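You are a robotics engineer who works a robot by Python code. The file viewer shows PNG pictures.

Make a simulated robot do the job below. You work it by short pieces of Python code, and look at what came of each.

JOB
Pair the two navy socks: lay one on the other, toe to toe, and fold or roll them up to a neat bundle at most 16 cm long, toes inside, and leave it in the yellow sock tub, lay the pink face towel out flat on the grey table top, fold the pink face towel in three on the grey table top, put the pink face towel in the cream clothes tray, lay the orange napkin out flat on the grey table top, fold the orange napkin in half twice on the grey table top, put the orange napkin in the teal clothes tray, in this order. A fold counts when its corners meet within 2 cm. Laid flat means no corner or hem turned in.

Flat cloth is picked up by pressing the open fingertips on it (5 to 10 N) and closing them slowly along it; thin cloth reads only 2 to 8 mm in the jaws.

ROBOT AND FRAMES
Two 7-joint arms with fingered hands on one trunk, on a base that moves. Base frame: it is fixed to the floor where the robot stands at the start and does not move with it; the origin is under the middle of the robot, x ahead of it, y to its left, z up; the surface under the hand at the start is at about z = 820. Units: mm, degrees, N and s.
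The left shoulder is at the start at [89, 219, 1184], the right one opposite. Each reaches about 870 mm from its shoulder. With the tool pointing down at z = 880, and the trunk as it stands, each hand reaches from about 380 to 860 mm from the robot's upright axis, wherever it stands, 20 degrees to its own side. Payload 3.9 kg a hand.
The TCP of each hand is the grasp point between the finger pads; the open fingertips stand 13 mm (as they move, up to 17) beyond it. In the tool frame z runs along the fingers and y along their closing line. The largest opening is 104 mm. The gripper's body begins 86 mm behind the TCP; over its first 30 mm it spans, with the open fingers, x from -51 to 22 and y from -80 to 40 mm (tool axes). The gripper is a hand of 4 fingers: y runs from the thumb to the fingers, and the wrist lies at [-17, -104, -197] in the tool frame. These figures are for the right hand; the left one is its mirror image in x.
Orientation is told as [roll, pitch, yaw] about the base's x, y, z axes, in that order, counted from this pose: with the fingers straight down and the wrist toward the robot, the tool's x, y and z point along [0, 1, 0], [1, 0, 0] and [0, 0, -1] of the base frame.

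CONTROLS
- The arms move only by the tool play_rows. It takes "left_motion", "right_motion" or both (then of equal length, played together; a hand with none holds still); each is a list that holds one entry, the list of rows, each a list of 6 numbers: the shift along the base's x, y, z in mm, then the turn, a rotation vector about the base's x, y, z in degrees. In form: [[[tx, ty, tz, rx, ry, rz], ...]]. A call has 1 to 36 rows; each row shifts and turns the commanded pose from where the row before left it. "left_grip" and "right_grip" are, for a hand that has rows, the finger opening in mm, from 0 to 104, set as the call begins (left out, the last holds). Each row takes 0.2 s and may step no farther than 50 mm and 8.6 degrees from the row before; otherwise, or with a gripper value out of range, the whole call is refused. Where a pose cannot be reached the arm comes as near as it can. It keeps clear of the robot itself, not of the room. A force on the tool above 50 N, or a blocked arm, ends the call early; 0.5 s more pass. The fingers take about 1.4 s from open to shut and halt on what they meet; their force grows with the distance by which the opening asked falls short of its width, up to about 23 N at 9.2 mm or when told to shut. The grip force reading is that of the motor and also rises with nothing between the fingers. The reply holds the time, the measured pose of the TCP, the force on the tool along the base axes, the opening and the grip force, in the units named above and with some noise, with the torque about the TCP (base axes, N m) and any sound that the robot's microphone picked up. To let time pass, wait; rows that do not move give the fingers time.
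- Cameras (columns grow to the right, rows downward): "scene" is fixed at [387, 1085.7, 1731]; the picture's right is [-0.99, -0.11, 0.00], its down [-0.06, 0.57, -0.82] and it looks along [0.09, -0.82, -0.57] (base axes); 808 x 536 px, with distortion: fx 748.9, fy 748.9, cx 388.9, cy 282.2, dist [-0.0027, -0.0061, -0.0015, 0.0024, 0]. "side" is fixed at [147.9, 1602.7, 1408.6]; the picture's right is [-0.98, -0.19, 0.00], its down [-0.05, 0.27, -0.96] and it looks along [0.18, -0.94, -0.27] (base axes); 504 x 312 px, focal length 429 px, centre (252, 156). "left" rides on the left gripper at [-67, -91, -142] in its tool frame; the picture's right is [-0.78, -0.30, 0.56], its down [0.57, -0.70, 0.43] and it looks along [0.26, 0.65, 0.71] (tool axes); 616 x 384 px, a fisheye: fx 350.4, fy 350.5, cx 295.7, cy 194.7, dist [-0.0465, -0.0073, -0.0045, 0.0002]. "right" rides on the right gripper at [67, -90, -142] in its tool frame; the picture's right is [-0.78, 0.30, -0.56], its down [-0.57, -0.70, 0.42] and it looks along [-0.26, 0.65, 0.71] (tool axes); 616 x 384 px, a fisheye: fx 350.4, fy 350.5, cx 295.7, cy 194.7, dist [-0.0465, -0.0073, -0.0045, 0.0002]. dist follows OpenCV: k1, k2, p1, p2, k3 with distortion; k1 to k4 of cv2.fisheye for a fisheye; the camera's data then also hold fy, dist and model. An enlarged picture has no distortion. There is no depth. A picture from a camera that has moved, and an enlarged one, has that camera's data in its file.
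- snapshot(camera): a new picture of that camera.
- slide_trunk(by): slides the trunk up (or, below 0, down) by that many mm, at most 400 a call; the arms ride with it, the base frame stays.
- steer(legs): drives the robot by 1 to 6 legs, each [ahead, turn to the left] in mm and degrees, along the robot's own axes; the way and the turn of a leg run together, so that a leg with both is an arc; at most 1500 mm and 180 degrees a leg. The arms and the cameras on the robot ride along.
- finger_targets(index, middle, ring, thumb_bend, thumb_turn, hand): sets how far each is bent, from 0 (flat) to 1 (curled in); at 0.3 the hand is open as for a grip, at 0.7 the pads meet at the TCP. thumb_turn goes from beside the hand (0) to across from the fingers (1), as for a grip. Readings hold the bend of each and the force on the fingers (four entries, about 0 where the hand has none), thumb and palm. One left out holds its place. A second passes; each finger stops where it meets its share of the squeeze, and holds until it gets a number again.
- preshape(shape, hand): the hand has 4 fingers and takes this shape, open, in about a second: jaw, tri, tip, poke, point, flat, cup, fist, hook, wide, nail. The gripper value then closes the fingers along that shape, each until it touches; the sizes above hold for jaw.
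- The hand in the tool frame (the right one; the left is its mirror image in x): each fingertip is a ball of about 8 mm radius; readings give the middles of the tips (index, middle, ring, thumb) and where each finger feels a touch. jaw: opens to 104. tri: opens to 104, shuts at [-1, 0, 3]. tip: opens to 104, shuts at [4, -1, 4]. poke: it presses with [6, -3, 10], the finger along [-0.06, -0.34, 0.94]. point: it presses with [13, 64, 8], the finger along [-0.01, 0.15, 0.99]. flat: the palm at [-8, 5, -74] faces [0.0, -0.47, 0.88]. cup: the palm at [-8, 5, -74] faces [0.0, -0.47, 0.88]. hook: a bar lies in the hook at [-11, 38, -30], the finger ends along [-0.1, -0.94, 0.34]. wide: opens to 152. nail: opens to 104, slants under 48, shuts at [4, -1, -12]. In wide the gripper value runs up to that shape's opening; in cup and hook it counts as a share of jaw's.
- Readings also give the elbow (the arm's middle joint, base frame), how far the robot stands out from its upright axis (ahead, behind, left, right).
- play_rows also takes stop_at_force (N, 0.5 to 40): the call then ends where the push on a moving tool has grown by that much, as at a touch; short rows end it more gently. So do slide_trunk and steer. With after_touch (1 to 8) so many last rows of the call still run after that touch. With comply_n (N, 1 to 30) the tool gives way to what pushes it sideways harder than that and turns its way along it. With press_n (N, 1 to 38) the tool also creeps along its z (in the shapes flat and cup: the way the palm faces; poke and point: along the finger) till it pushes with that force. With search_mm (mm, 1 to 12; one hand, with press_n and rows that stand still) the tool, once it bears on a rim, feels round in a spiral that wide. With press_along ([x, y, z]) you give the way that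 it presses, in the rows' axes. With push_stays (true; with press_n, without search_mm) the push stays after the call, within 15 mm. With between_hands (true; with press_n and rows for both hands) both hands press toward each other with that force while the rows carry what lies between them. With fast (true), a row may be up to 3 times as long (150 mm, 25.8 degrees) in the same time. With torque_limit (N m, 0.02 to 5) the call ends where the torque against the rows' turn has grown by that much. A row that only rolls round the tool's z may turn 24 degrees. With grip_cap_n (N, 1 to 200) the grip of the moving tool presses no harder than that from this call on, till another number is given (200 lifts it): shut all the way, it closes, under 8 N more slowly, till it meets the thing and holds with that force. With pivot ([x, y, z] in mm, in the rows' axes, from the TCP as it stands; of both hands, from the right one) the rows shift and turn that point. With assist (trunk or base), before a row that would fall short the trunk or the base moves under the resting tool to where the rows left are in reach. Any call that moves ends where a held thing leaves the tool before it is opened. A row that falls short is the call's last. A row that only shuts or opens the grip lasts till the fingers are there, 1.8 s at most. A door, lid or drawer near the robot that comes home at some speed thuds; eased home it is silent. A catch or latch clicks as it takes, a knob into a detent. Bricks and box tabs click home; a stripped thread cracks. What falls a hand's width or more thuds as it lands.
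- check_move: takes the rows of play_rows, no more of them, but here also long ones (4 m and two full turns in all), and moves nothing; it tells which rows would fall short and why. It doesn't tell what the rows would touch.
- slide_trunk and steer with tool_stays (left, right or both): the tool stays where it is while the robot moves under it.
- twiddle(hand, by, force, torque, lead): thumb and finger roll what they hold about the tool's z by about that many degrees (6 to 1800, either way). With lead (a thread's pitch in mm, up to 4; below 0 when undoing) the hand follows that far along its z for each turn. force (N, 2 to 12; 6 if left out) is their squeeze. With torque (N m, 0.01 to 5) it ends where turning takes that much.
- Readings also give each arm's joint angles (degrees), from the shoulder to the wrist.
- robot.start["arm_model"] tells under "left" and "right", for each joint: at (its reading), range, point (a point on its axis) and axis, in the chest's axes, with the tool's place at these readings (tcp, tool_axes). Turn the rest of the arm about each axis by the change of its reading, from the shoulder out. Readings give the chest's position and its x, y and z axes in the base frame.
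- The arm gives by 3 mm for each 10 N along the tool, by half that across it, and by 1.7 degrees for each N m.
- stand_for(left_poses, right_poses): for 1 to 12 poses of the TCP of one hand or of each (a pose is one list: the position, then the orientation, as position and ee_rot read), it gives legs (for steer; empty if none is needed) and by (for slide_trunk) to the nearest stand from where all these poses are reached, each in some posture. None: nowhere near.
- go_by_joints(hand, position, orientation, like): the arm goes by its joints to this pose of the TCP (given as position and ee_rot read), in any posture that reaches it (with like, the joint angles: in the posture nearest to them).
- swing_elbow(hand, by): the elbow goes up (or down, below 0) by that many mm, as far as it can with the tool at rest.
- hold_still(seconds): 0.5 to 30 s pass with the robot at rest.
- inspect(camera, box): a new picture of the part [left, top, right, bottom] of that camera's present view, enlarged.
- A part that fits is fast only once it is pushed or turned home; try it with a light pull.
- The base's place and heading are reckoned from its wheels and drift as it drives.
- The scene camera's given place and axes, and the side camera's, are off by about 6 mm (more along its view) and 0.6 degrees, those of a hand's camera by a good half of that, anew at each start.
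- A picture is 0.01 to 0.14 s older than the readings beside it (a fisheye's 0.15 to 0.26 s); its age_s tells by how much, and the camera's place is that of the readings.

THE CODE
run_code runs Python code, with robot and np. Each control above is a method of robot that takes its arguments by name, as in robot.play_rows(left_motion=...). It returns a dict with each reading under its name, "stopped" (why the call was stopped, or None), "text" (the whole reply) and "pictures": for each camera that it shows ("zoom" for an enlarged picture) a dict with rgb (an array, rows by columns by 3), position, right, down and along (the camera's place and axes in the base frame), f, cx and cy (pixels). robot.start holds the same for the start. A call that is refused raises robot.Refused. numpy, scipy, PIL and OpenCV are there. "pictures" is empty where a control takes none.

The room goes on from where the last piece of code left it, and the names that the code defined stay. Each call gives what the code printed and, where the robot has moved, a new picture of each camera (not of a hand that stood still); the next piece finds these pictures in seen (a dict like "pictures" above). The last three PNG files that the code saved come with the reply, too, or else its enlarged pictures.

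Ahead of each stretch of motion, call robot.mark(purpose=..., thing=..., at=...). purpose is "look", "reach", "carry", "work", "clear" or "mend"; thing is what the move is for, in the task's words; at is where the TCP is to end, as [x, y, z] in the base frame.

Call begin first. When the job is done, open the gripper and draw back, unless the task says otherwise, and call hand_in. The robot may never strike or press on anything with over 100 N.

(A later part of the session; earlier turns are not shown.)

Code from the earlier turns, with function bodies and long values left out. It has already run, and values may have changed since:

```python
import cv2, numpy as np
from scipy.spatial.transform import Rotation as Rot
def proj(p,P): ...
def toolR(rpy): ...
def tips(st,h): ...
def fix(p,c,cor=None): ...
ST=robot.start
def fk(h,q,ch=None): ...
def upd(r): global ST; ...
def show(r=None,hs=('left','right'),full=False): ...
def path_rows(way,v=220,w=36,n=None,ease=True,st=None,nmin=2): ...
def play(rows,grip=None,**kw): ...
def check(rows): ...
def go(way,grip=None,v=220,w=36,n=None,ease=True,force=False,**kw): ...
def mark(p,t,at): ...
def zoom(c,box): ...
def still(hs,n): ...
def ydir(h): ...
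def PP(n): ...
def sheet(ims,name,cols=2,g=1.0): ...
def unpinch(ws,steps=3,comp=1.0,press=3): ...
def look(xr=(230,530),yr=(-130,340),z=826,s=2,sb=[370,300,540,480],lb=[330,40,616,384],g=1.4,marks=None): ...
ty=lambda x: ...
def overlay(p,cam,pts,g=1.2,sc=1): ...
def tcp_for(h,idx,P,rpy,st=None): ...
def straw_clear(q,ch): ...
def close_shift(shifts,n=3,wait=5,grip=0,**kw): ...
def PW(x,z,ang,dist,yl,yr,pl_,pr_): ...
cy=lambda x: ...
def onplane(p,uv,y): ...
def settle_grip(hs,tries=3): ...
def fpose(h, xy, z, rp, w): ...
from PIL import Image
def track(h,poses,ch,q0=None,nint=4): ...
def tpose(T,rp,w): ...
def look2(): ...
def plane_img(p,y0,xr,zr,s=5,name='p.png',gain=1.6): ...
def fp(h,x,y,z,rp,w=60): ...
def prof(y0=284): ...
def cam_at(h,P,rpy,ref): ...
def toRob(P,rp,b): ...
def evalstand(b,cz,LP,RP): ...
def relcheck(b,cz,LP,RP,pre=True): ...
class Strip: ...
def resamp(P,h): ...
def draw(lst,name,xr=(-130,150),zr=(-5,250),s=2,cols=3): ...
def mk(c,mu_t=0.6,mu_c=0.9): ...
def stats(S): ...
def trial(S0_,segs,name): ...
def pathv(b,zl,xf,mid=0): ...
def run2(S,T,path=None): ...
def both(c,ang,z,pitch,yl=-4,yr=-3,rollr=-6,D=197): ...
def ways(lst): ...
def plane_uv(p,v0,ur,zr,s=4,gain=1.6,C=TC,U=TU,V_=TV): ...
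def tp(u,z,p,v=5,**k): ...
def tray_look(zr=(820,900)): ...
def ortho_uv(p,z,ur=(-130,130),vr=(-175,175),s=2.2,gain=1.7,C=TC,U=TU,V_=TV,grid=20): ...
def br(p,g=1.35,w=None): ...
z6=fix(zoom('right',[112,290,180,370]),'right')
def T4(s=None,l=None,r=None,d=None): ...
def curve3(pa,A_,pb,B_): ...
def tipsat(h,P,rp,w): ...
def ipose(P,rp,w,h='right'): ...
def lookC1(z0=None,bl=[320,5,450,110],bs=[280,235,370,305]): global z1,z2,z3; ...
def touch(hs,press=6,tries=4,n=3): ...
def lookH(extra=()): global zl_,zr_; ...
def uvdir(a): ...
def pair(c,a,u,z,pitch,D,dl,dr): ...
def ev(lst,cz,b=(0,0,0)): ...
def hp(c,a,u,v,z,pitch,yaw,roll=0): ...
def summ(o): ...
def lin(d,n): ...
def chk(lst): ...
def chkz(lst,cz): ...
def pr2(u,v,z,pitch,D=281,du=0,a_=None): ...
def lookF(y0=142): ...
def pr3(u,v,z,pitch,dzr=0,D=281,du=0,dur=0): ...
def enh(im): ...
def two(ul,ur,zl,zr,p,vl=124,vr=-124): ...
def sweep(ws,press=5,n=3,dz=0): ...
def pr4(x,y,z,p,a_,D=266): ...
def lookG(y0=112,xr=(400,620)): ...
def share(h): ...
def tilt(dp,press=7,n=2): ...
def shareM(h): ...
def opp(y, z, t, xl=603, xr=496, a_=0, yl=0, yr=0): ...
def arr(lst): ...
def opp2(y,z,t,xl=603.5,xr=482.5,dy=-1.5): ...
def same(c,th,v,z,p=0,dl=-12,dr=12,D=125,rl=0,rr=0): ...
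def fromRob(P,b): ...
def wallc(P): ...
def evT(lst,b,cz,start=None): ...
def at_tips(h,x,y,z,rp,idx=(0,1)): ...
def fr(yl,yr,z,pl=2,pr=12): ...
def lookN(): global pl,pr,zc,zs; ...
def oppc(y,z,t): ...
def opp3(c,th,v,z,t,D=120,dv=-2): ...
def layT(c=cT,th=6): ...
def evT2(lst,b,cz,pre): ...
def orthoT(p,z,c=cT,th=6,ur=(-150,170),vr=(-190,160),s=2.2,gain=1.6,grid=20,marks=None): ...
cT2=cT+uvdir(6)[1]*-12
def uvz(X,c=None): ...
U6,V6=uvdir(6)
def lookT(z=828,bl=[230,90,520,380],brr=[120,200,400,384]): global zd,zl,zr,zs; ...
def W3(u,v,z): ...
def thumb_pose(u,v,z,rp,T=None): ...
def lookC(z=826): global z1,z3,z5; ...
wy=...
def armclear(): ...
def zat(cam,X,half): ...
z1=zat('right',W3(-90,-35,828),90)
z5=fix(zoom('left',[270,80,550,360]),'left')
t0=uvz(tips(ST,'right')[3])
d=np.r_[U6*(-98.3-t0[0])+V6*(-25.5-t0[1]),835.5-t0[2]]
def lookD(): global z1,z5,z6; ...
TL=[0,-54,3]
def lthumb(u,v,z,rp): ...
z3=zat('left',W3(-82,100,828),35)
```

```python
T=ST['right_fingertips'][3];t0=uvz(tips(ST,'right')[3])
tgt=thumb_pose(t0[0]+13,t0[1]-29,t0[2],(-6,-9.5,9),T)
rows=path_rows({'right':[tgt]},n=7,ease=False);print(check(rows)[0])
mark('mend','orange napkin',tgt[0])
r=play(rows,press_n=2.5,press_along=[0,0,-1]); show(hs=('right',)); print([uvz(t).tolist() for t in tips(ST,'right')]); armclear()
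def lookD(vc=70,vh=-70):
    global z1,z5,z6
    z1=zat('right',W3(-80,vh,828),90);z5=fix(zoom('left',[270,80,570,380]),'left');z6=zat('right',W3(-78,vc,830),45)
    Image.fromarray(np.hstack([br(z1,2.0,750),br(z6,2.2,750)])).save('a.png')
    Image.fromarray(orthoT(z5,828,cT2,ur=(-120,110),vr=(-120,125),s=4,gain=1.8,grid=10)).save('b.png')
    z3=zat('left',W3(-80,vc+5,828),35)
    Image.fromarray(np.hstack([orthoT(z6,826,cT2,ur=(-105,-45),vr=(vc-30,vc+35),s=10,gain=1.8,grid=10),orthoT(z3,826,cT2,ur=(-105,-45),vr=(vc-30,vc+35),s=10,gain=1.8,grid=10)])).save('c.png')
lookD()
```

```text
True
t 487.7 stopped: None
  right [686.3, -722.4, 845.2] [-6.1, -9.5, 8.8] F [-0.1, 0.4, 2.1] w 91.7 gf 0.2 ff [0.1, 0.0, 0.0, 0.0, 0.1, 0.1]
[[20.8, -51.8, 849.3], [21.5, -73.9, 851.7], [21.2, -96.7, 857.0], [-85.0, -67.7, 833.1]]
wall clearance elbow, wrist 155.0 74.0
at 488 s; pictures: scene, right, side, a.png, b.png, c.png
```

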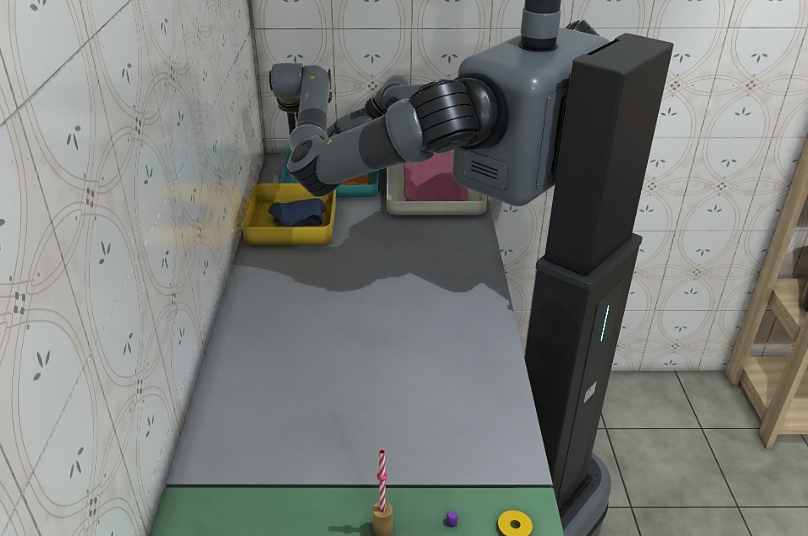

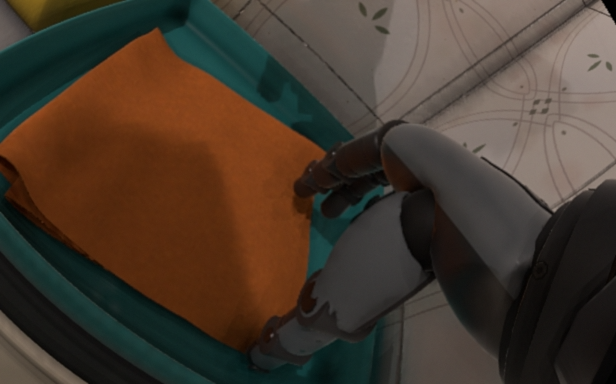

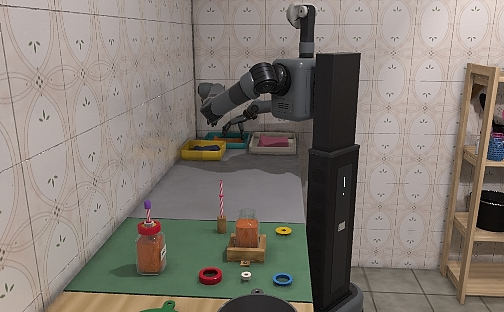

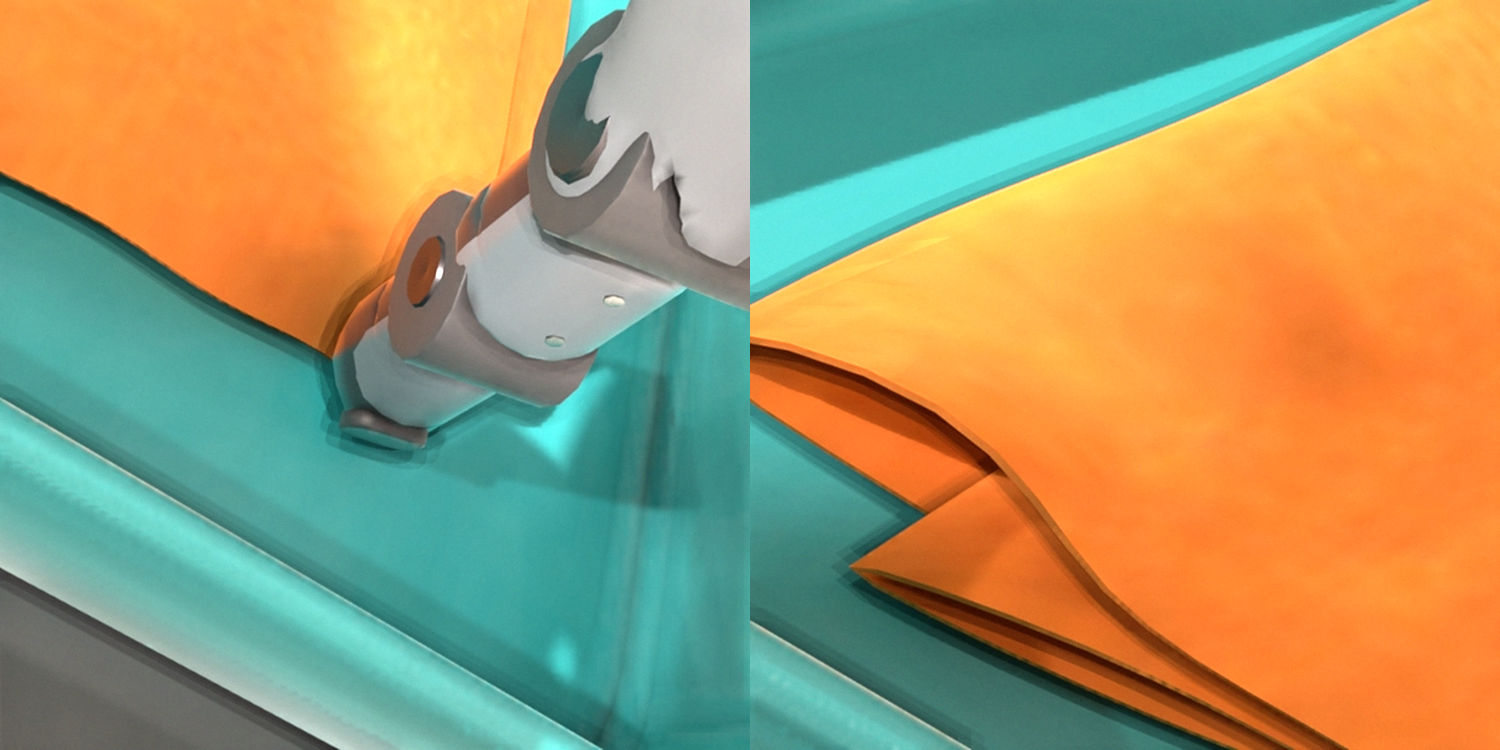

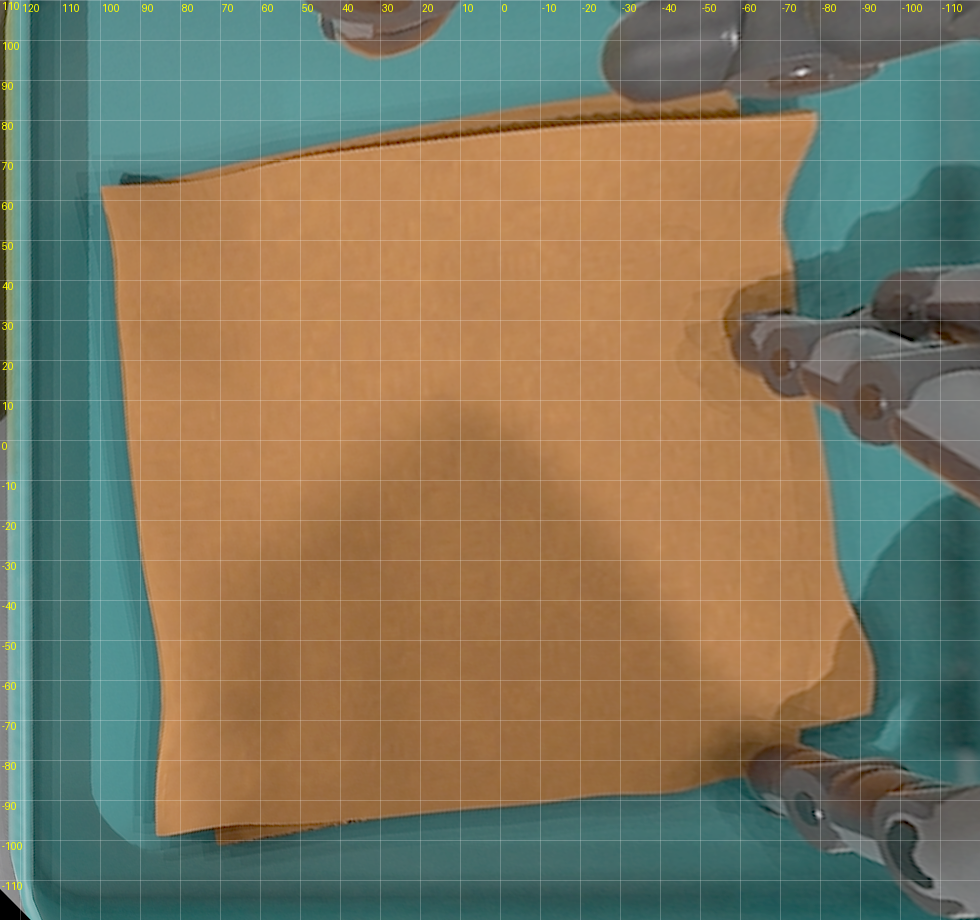

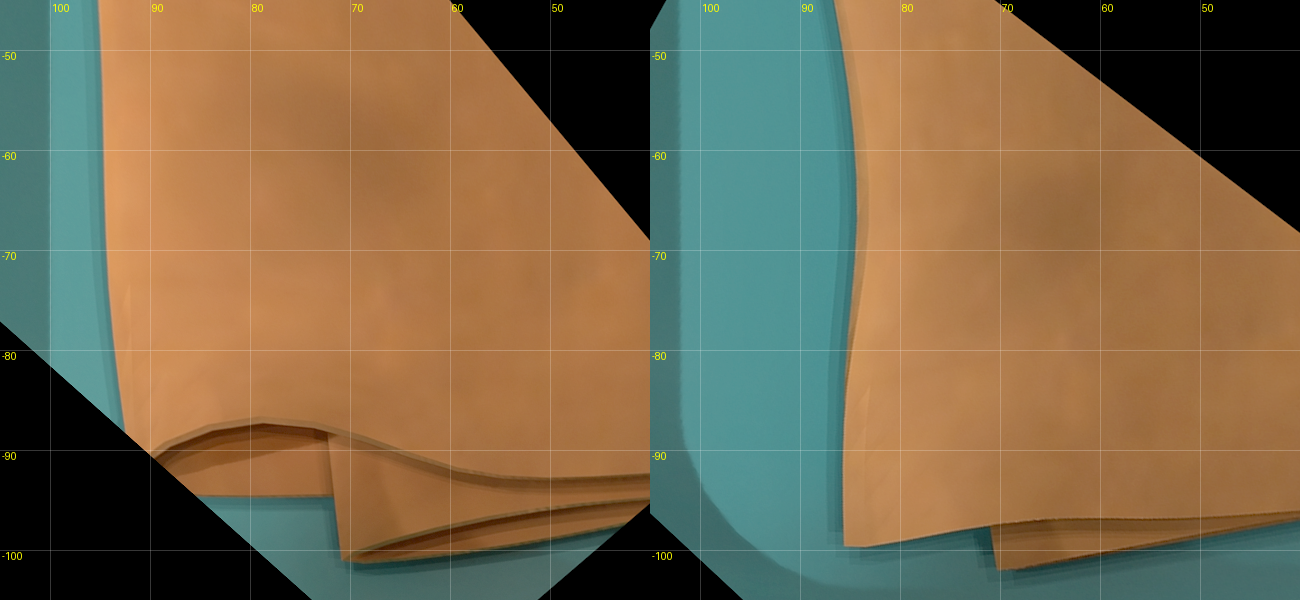

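```python
mark('mend','inner crease of the orange napkin',W3(-98,73,875))
r=upd(robot.preshape(shape='tip',hand='left')); print(r['stopped'],ST['left_width'],ST['left_fingertips'])
rpL=(0,0,-94)
wyl=[(W3(-30,66,925),(0,0,-90)),(W3(-95,73,880),rpL)]
print(check(path_rows({'left':wyl+[(W3(-98,73,836),rpL)]},v=130,w=36)))
```

```text
None 92.8 [[-12.1, 57.1, 2.9], [11.2, -4.1, -42.6], [30.5, -8.2, -49.7], [-0.4, -58.8, 2.2]]
(True, 'every row is in reach\nleft fingertips at the last pose, as now bent (base frame): [[591.0, -648.0, 832.0], [618.0, -588.0, 879.0], [637.0, -586.0, 886.0], [611.0, -532.0, 835.0]]')
at 489 s; pictures: scene, left, side
```

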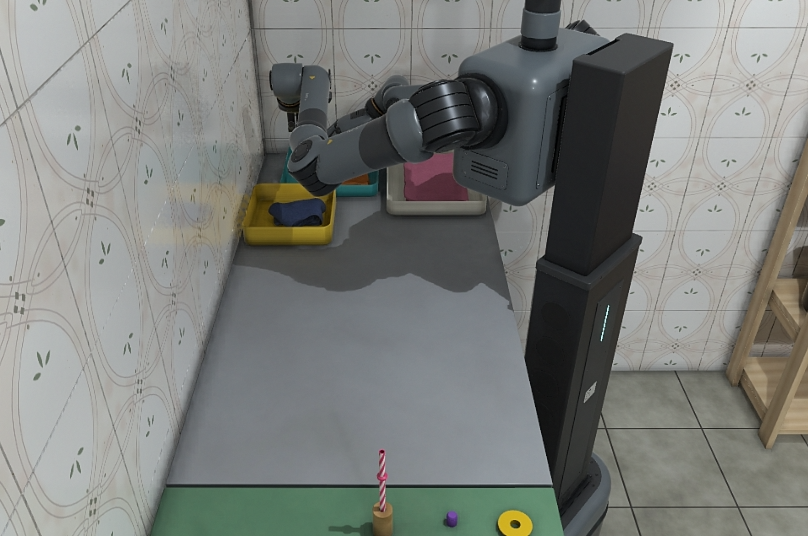

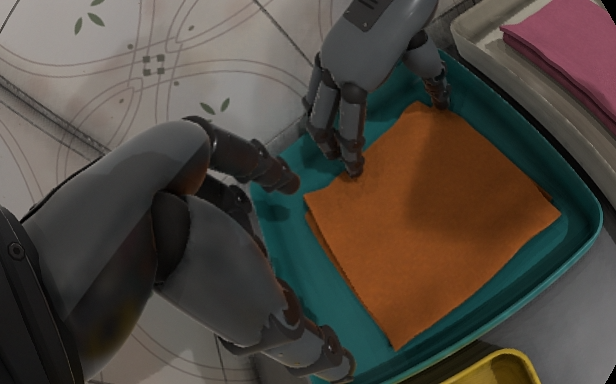

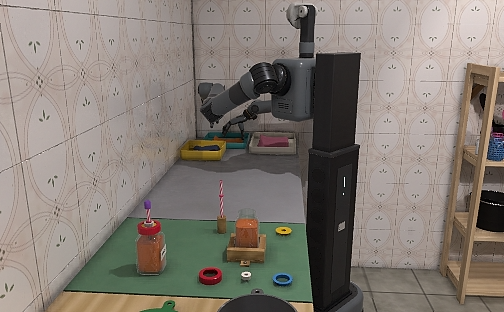

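```python
wyl=[(W3(-30,68,925),(0,0,-90)),(W3(-88,73,885),rpL),(W3(-93,73,866),rpL)]
r=go({'left':wyl},grip={'left':12},v=120,w=36); show(full=True)
print([uvz(t).tolist() for t in tips(ST,'left')])
def lookE(vc=75,uc=-95,z=826):
    global z3,z6
    z6=zat('right',W3(uc,vc,830),60);z3=zat('left',W3(uc,vc,828),55)
    Image.fromarray(np.hstack([br(z6,2.3,750),br(z3,2.4,750)])).save('a.png')
    Image.fromarray(np.hstack([orthoT(p,z,cT2,ur=(uc-30,uc+35),vr=(vc-35,vc+35),s=10,gain=1.9,grid=10) for p in (z6,z3)])).save('c.png')
lookE()
```

```text
t 493.3 stopped: None
  left [610.1, -590.3, 865.1] [0.4, 0.1, -93.9] F [0.7, 0.0, 0.4] w 10.9 gf 0.1 ff [0.0, 0.1, 0.0, 0.0, 0.0, 0.0]
     q [40.3, 19.7, -54.2, 92.6, 40.7, -60.6, 5.4] elbow [601.8, -139.1, 1037.1] tips [[-8.2, 13.3, 4.5], [10.8, -3.0, -45.6], [29.6, -7.3, -54.6], [0.7, -15.1, 3.2]]
  right [686.1, -722.1, 845.2] [-6.0, -9.5, 8.9] F [-0.1, 0.2, 3.8] w 90.7 gf 0.0 ff [0.1, 0.0, 0.1, 0.1, 0.0, 0.0]
     q [38.3, 43.2, -48.5, 82.3, 57.8, -35.9, -8.6] elbow [209.8, -662.5, 1077.7] tips [[11.5, 53.3, 3.6], [-10.7, 53.3, 3.5], [-33.9, 52.8, 0.5], [0.7, -54.3, 3.1]]
[[-104.3, 62.2, 860.5], [-83.1, 74.9, 910.8], [-63.9, 75.9, 919.9], [-90.6, 88.6, 861.9]]
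at 493 s; pictures: scene, left, side, a.png, c.png
```

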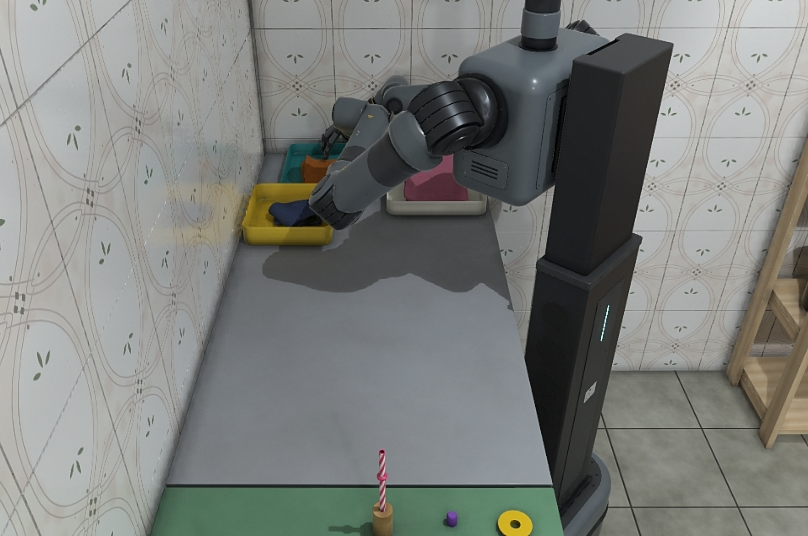

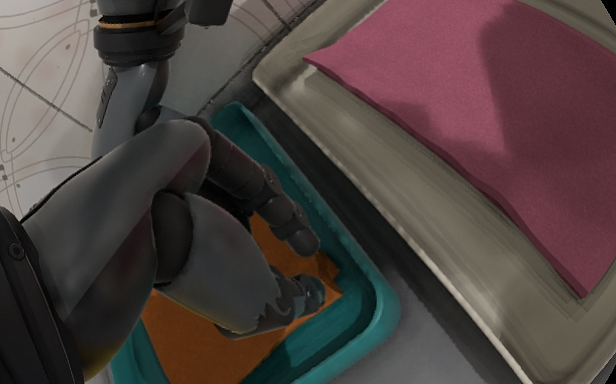

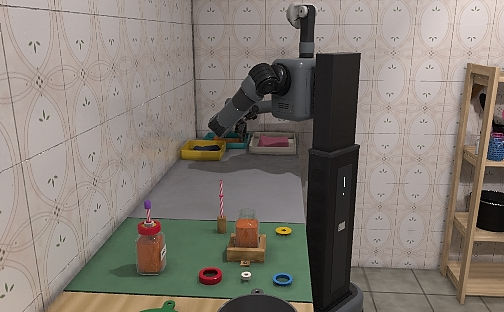

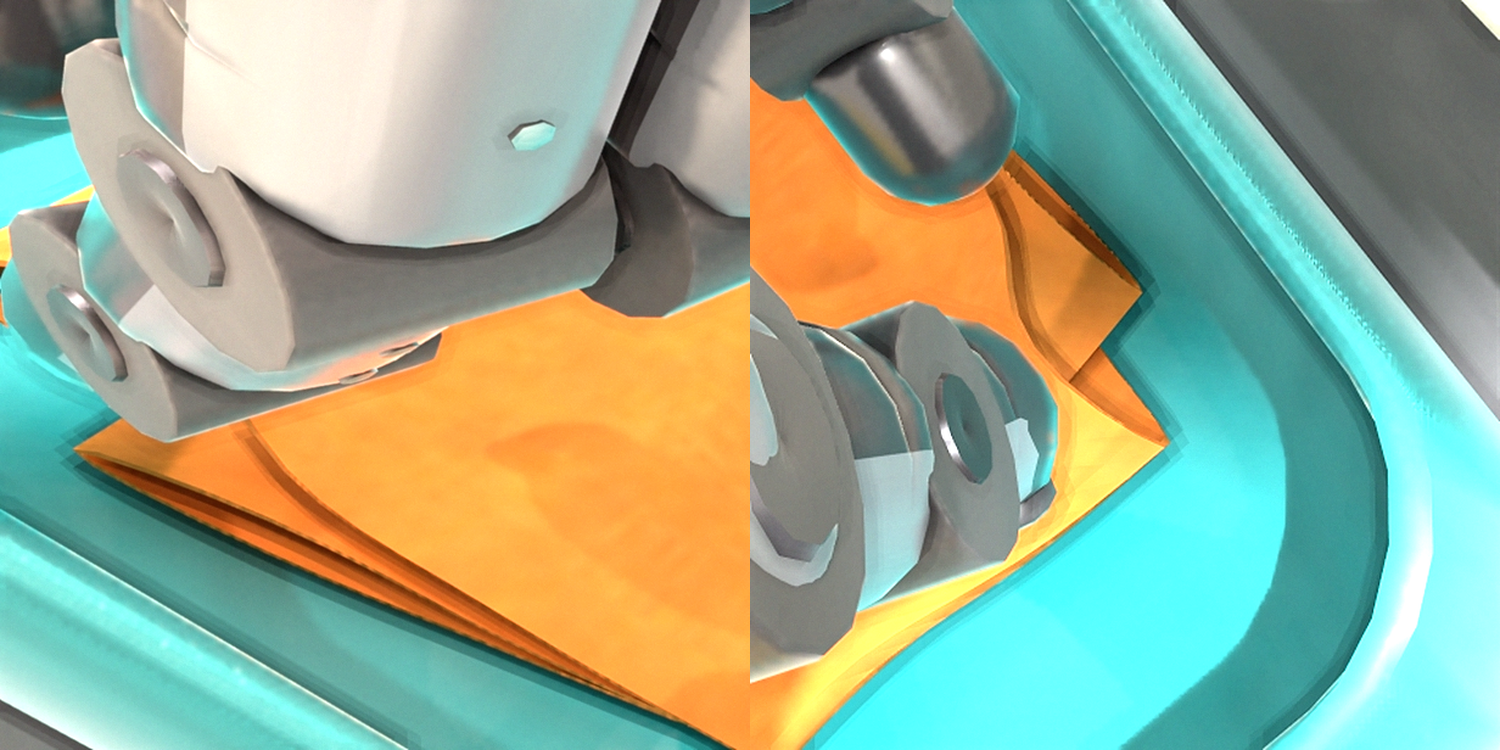

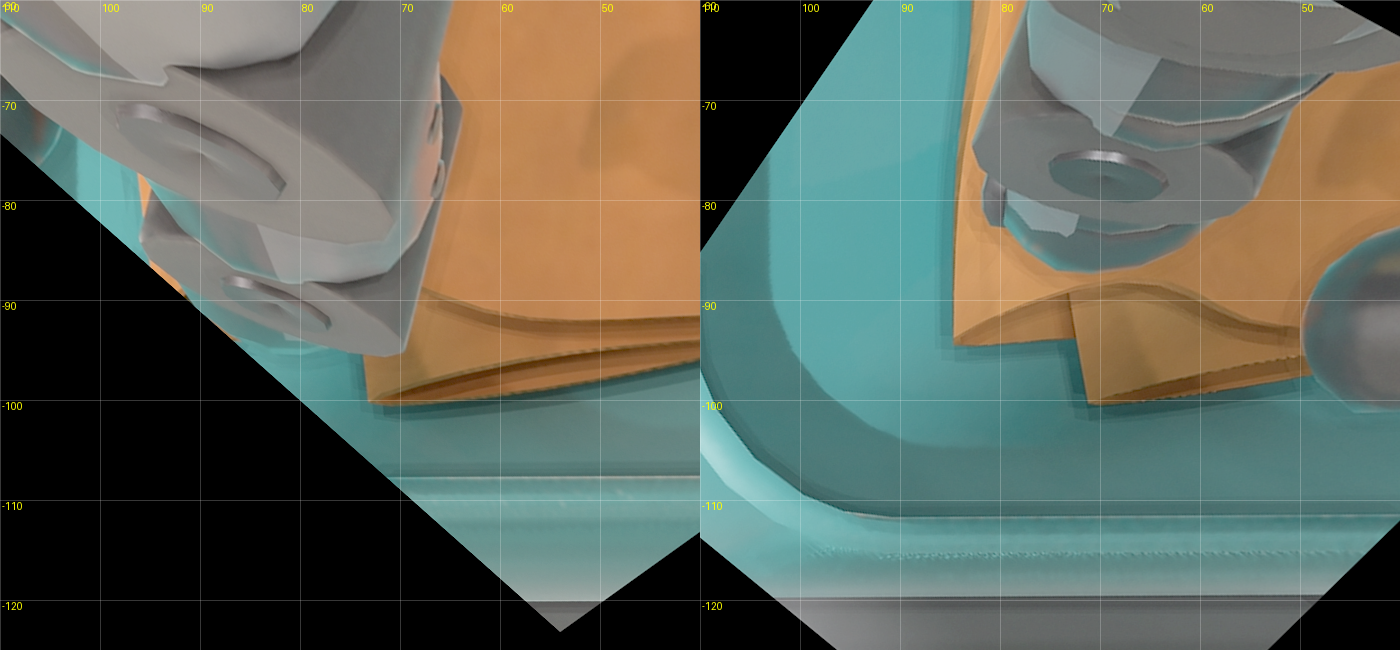

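```python
Tl=np.array(ST['left_fingertips']);rpL=(0,-2.5,-82)
Rm=toolR(rpL);mid=(Tl[0]+Tl[3])/2
P=W3(-96.6,73,836)-Rm@mid;print([uvz(P+Rm@t).tolist() for t in Tl[[0,3]]])
r=go({'left':[(P+[0,0,10],rpL),(P,rpL)]},n=5); 
touch(('left',),press=5); show()
print([uvz(t).tolist() for t in tips(ST,'left')], ST['left_torque'])
lookE()
```

```text
[[-100.6, 58.6, 836.0], [-92.6, 87.4, 836.0]]
t 495.5 stopped: None
  left [611.3, -591.0, 838.0] [0.0, -2.3, -82.3] F [0.4, 0.9, 4.9] w 10.9 gf 0.0 ff [0.0, 0.0, 0.0, 0.0, 4.5, 0.0]
  right [684.9, -722.6, 844.5] [-6.2, -9.6, 9.0] F [0.0, -0.5, 2.0] w 89.9 gf 0.0 ff [0.1, 0.1, 0.0, 0.0, 0.1, 0.0]
[[-100.6, 59.3, 834.0], [-82.2, 78.2, 883.4], [-63.5, 83.4, 892.3], [-92.6, 88.0, 834.2]] [0.09, 0.02, 0.02]
at 495 s; pictures: scene, left, side, a.png, c.png
```

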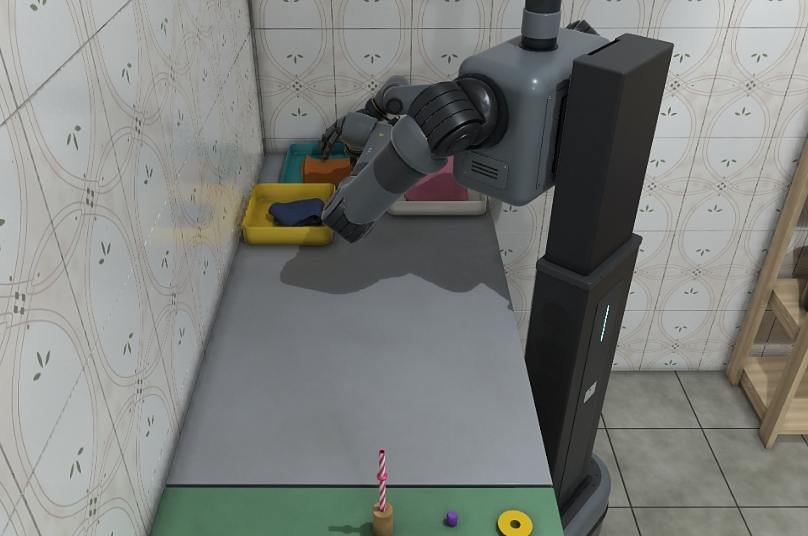

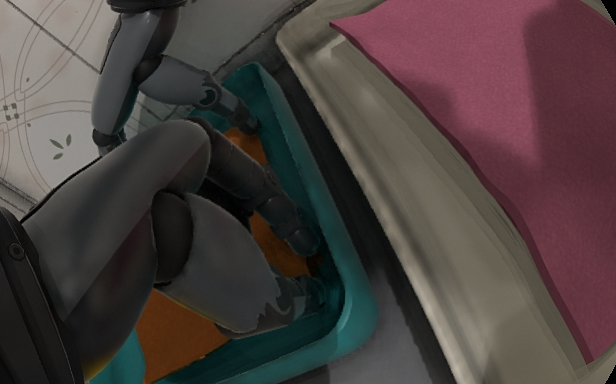

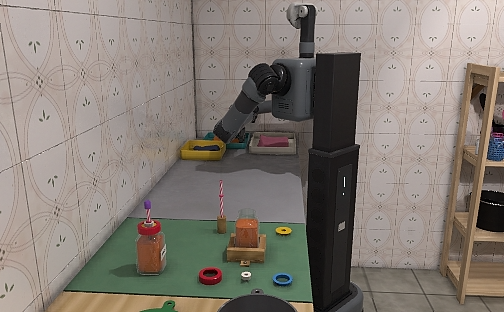

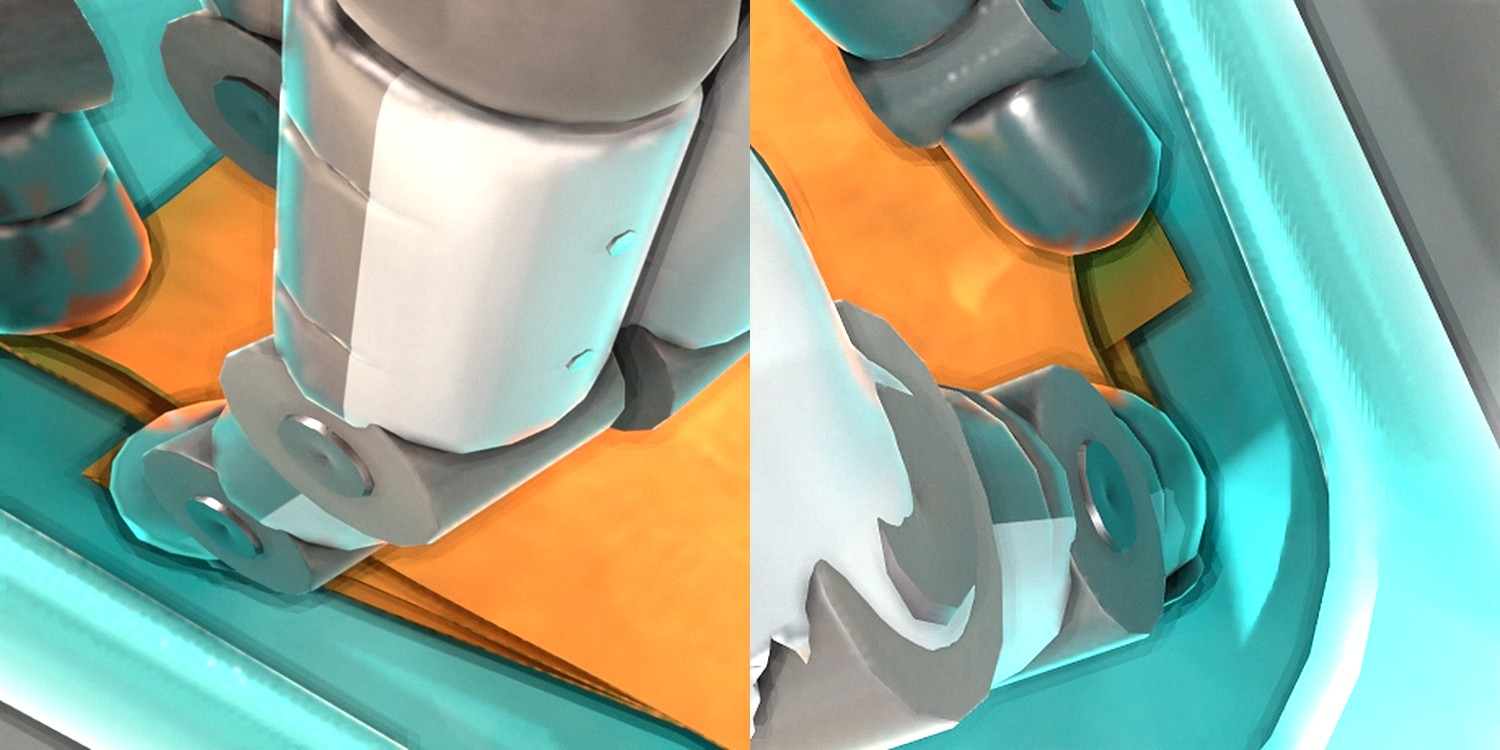

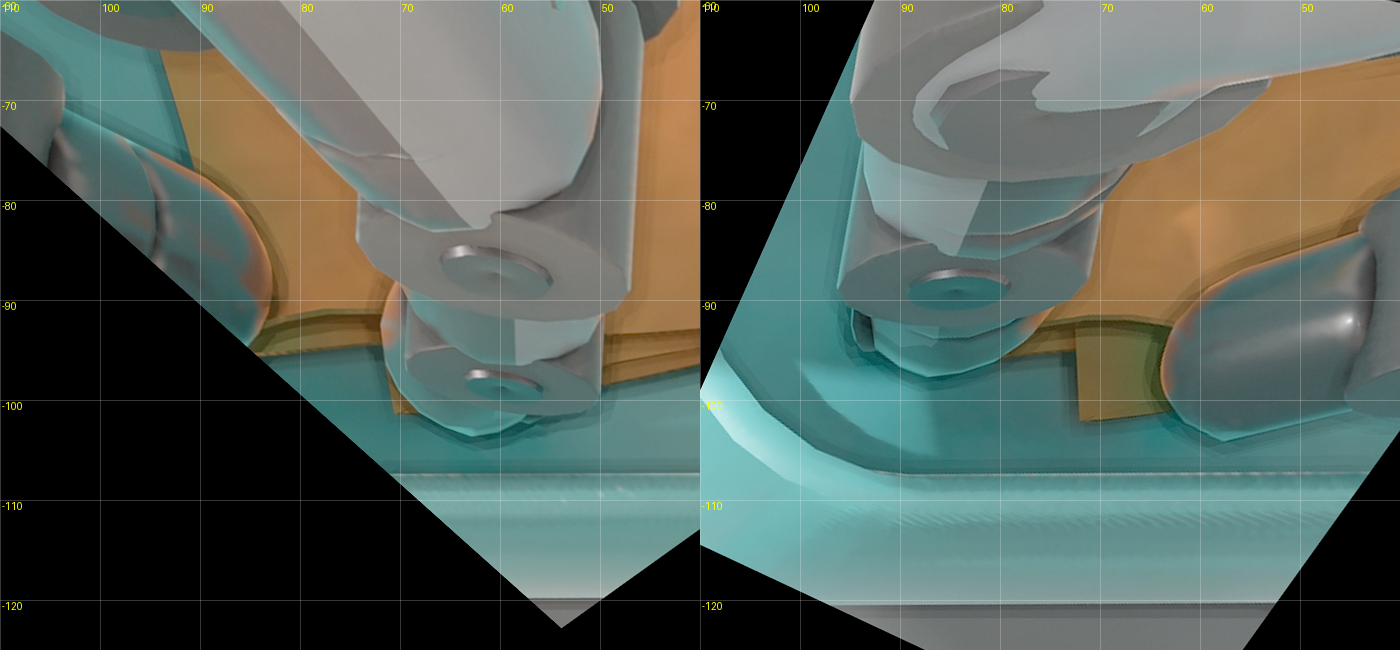

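```python
def ltilt(deg,press=6):
    T=tips(ST,'left');P=np.array(ST['left_position']);piv=T[3]-[0,0,8]
    U=ydir('left')*[1,1,0];U/=np.linalg.norm(U);Vv=np.cross([0,0,1],U)
    R=Rot.from_rotvec(Vv*deg,degrees=True);d=piv+R.apply(P-piv)-P
    play({'left':np.vstack([np.tile(np.r_[d,Vv*deg]/2,(2,1)),np.zeros((2,6))])},press_n=press)
def larm():
    F=np.array(ST['left_contact_force']);tq=np.array(ST['left_torque']);return round(1000*(tq[:2]@U6)/F[2],1),F[2],ST['left_finger forces']
mark('mend','inner crease of the orange napkin',W3(-96,78,837))
ltilt(3.5);print(larm(),[uvz(t).tolist() for t in tips(ST,'left')[[0,3]]])
lookE()
```

```text
(np.float64(-18.7), np.float64(6.7), [0.0, 0.0, 0.0, 0.0, 0.0, 0.0]) [[-100.1, 59.0, 834.7], [-92.5, 86.2, 835.5]]
at 497 s; pictures: scene, side, a.png, c.png
```

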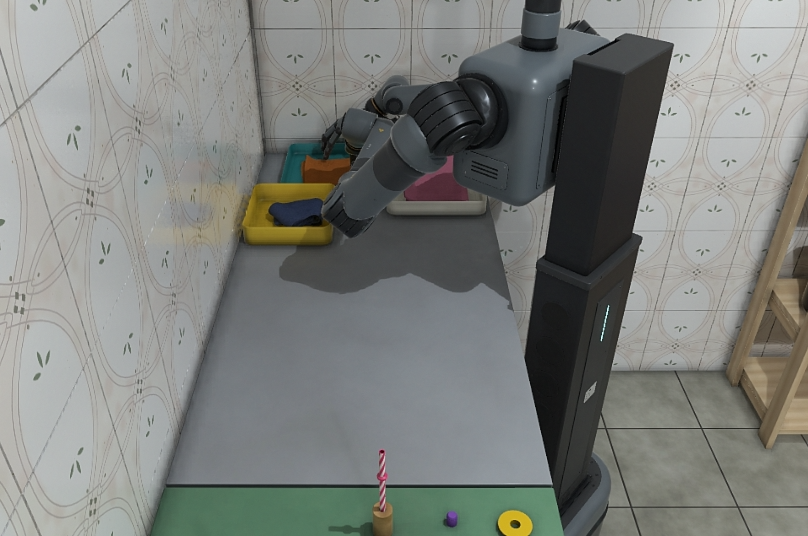

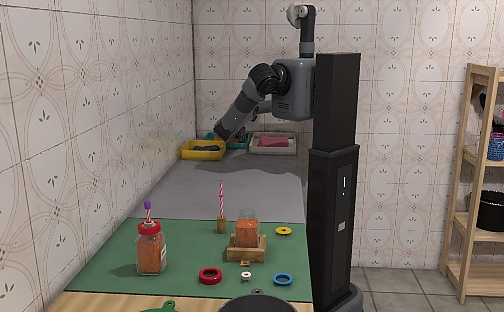

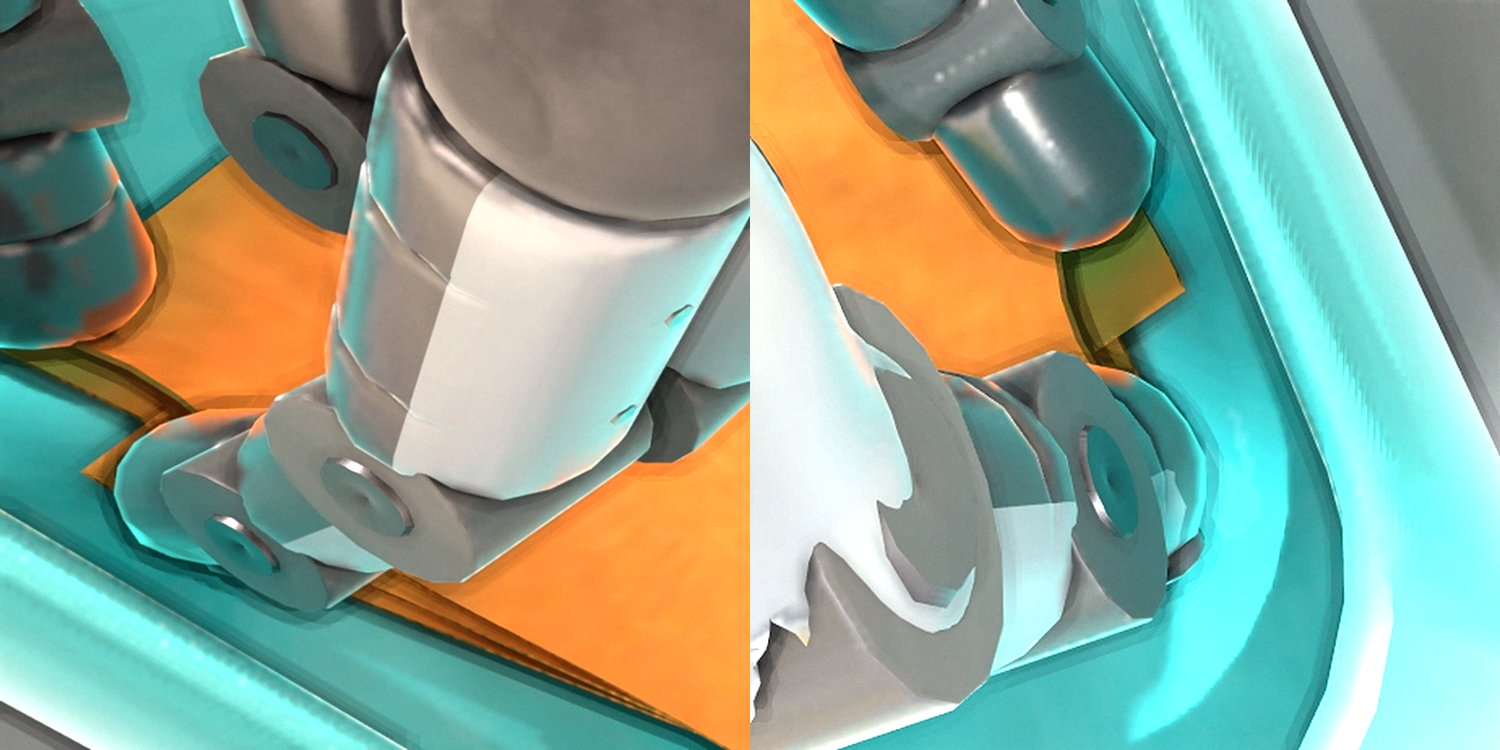

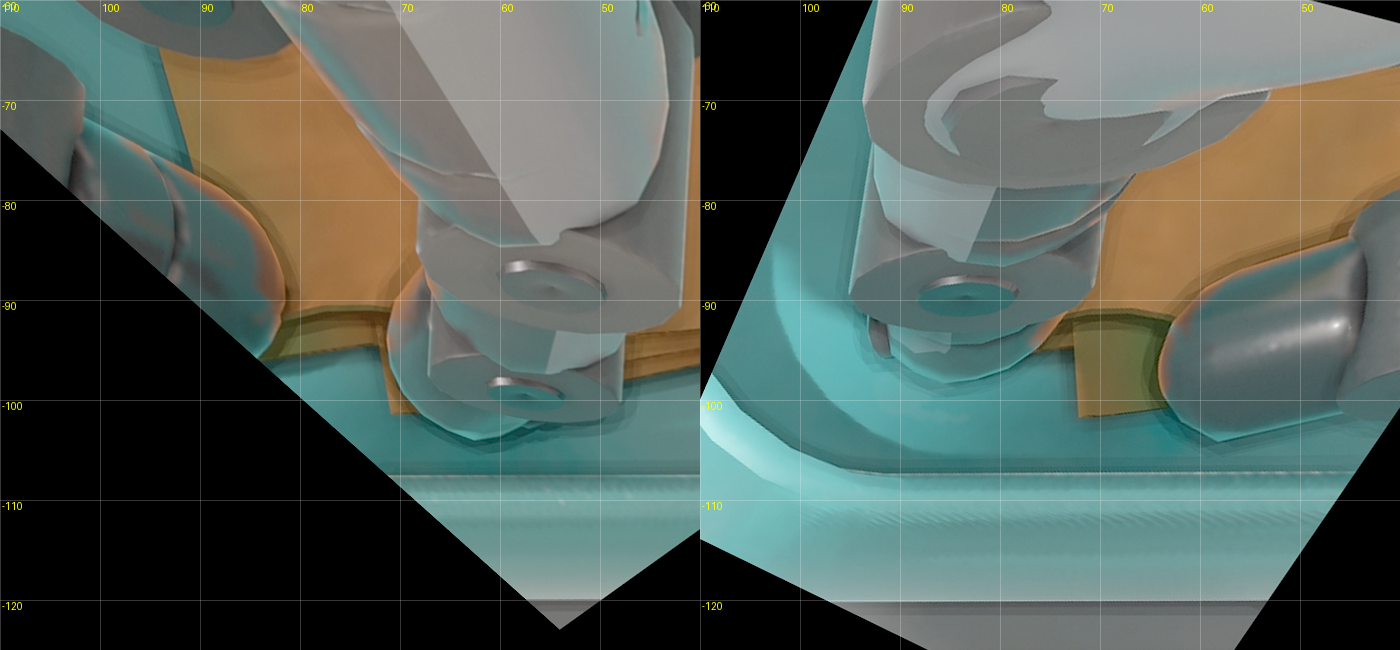

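```python
ltilt(-1.6);print(larm(),[uvz(t).tolist() for t in tips(ST,'left')[[0,3]]])
r=play({'left':np.vstack([lin(np.r_[V6*4.0,0],2),np.zeros((1,6))])},grip={'left':2},press_n=5);show()
print(larm(),[uvz(t).tolist() for t in tips(ST,'left')[[0,3]]])
lookE()
z1=zat('right',W3(-75,-75,828),90);z7=zat('left',W3(-75,-75,828),40)
Image.fromarray(np.hstack([br(z1,2.0,750),br(z7,2.4,750)])).save('b.png')
```

```text
(np.float64(-19.4), np.float64(4.1), [0.1, 0.0, 0.0, 0.1, 0.0, 0.1]) [[-98.9, 59.7, 834.6], [-92.1, 85.9, 835.0]]
t 498.9 stopped: None
  left [612.5, -587.9, 834.2] [0.1, -0.6, -82.1] F [-0.1, -0.1, 1.1] w 6.0 gf 23.0 ff [0.0, 0.0, 0.1, 0.0, 0.1, 0.0]
  right [684.9, -722.7, 844.5] [-6.0, -9.6, 8.9] F [-0.6, 0.0, 3.2] w 90.2 gf 0.0 ff [0.1, 0.0, 0.1, 0.0, 0.1, 0.0]
(np.float64(-58.5), np.float64(1.1), [0.0, 0.0, 0.1, 0.0, 0.1, 0.0]) [[-98.4, 74.5, 833.9], [-88.5, 76.4, 835.2]]
at 499 s; pictures: scene, left, side, a.png, c.png, b.png
```

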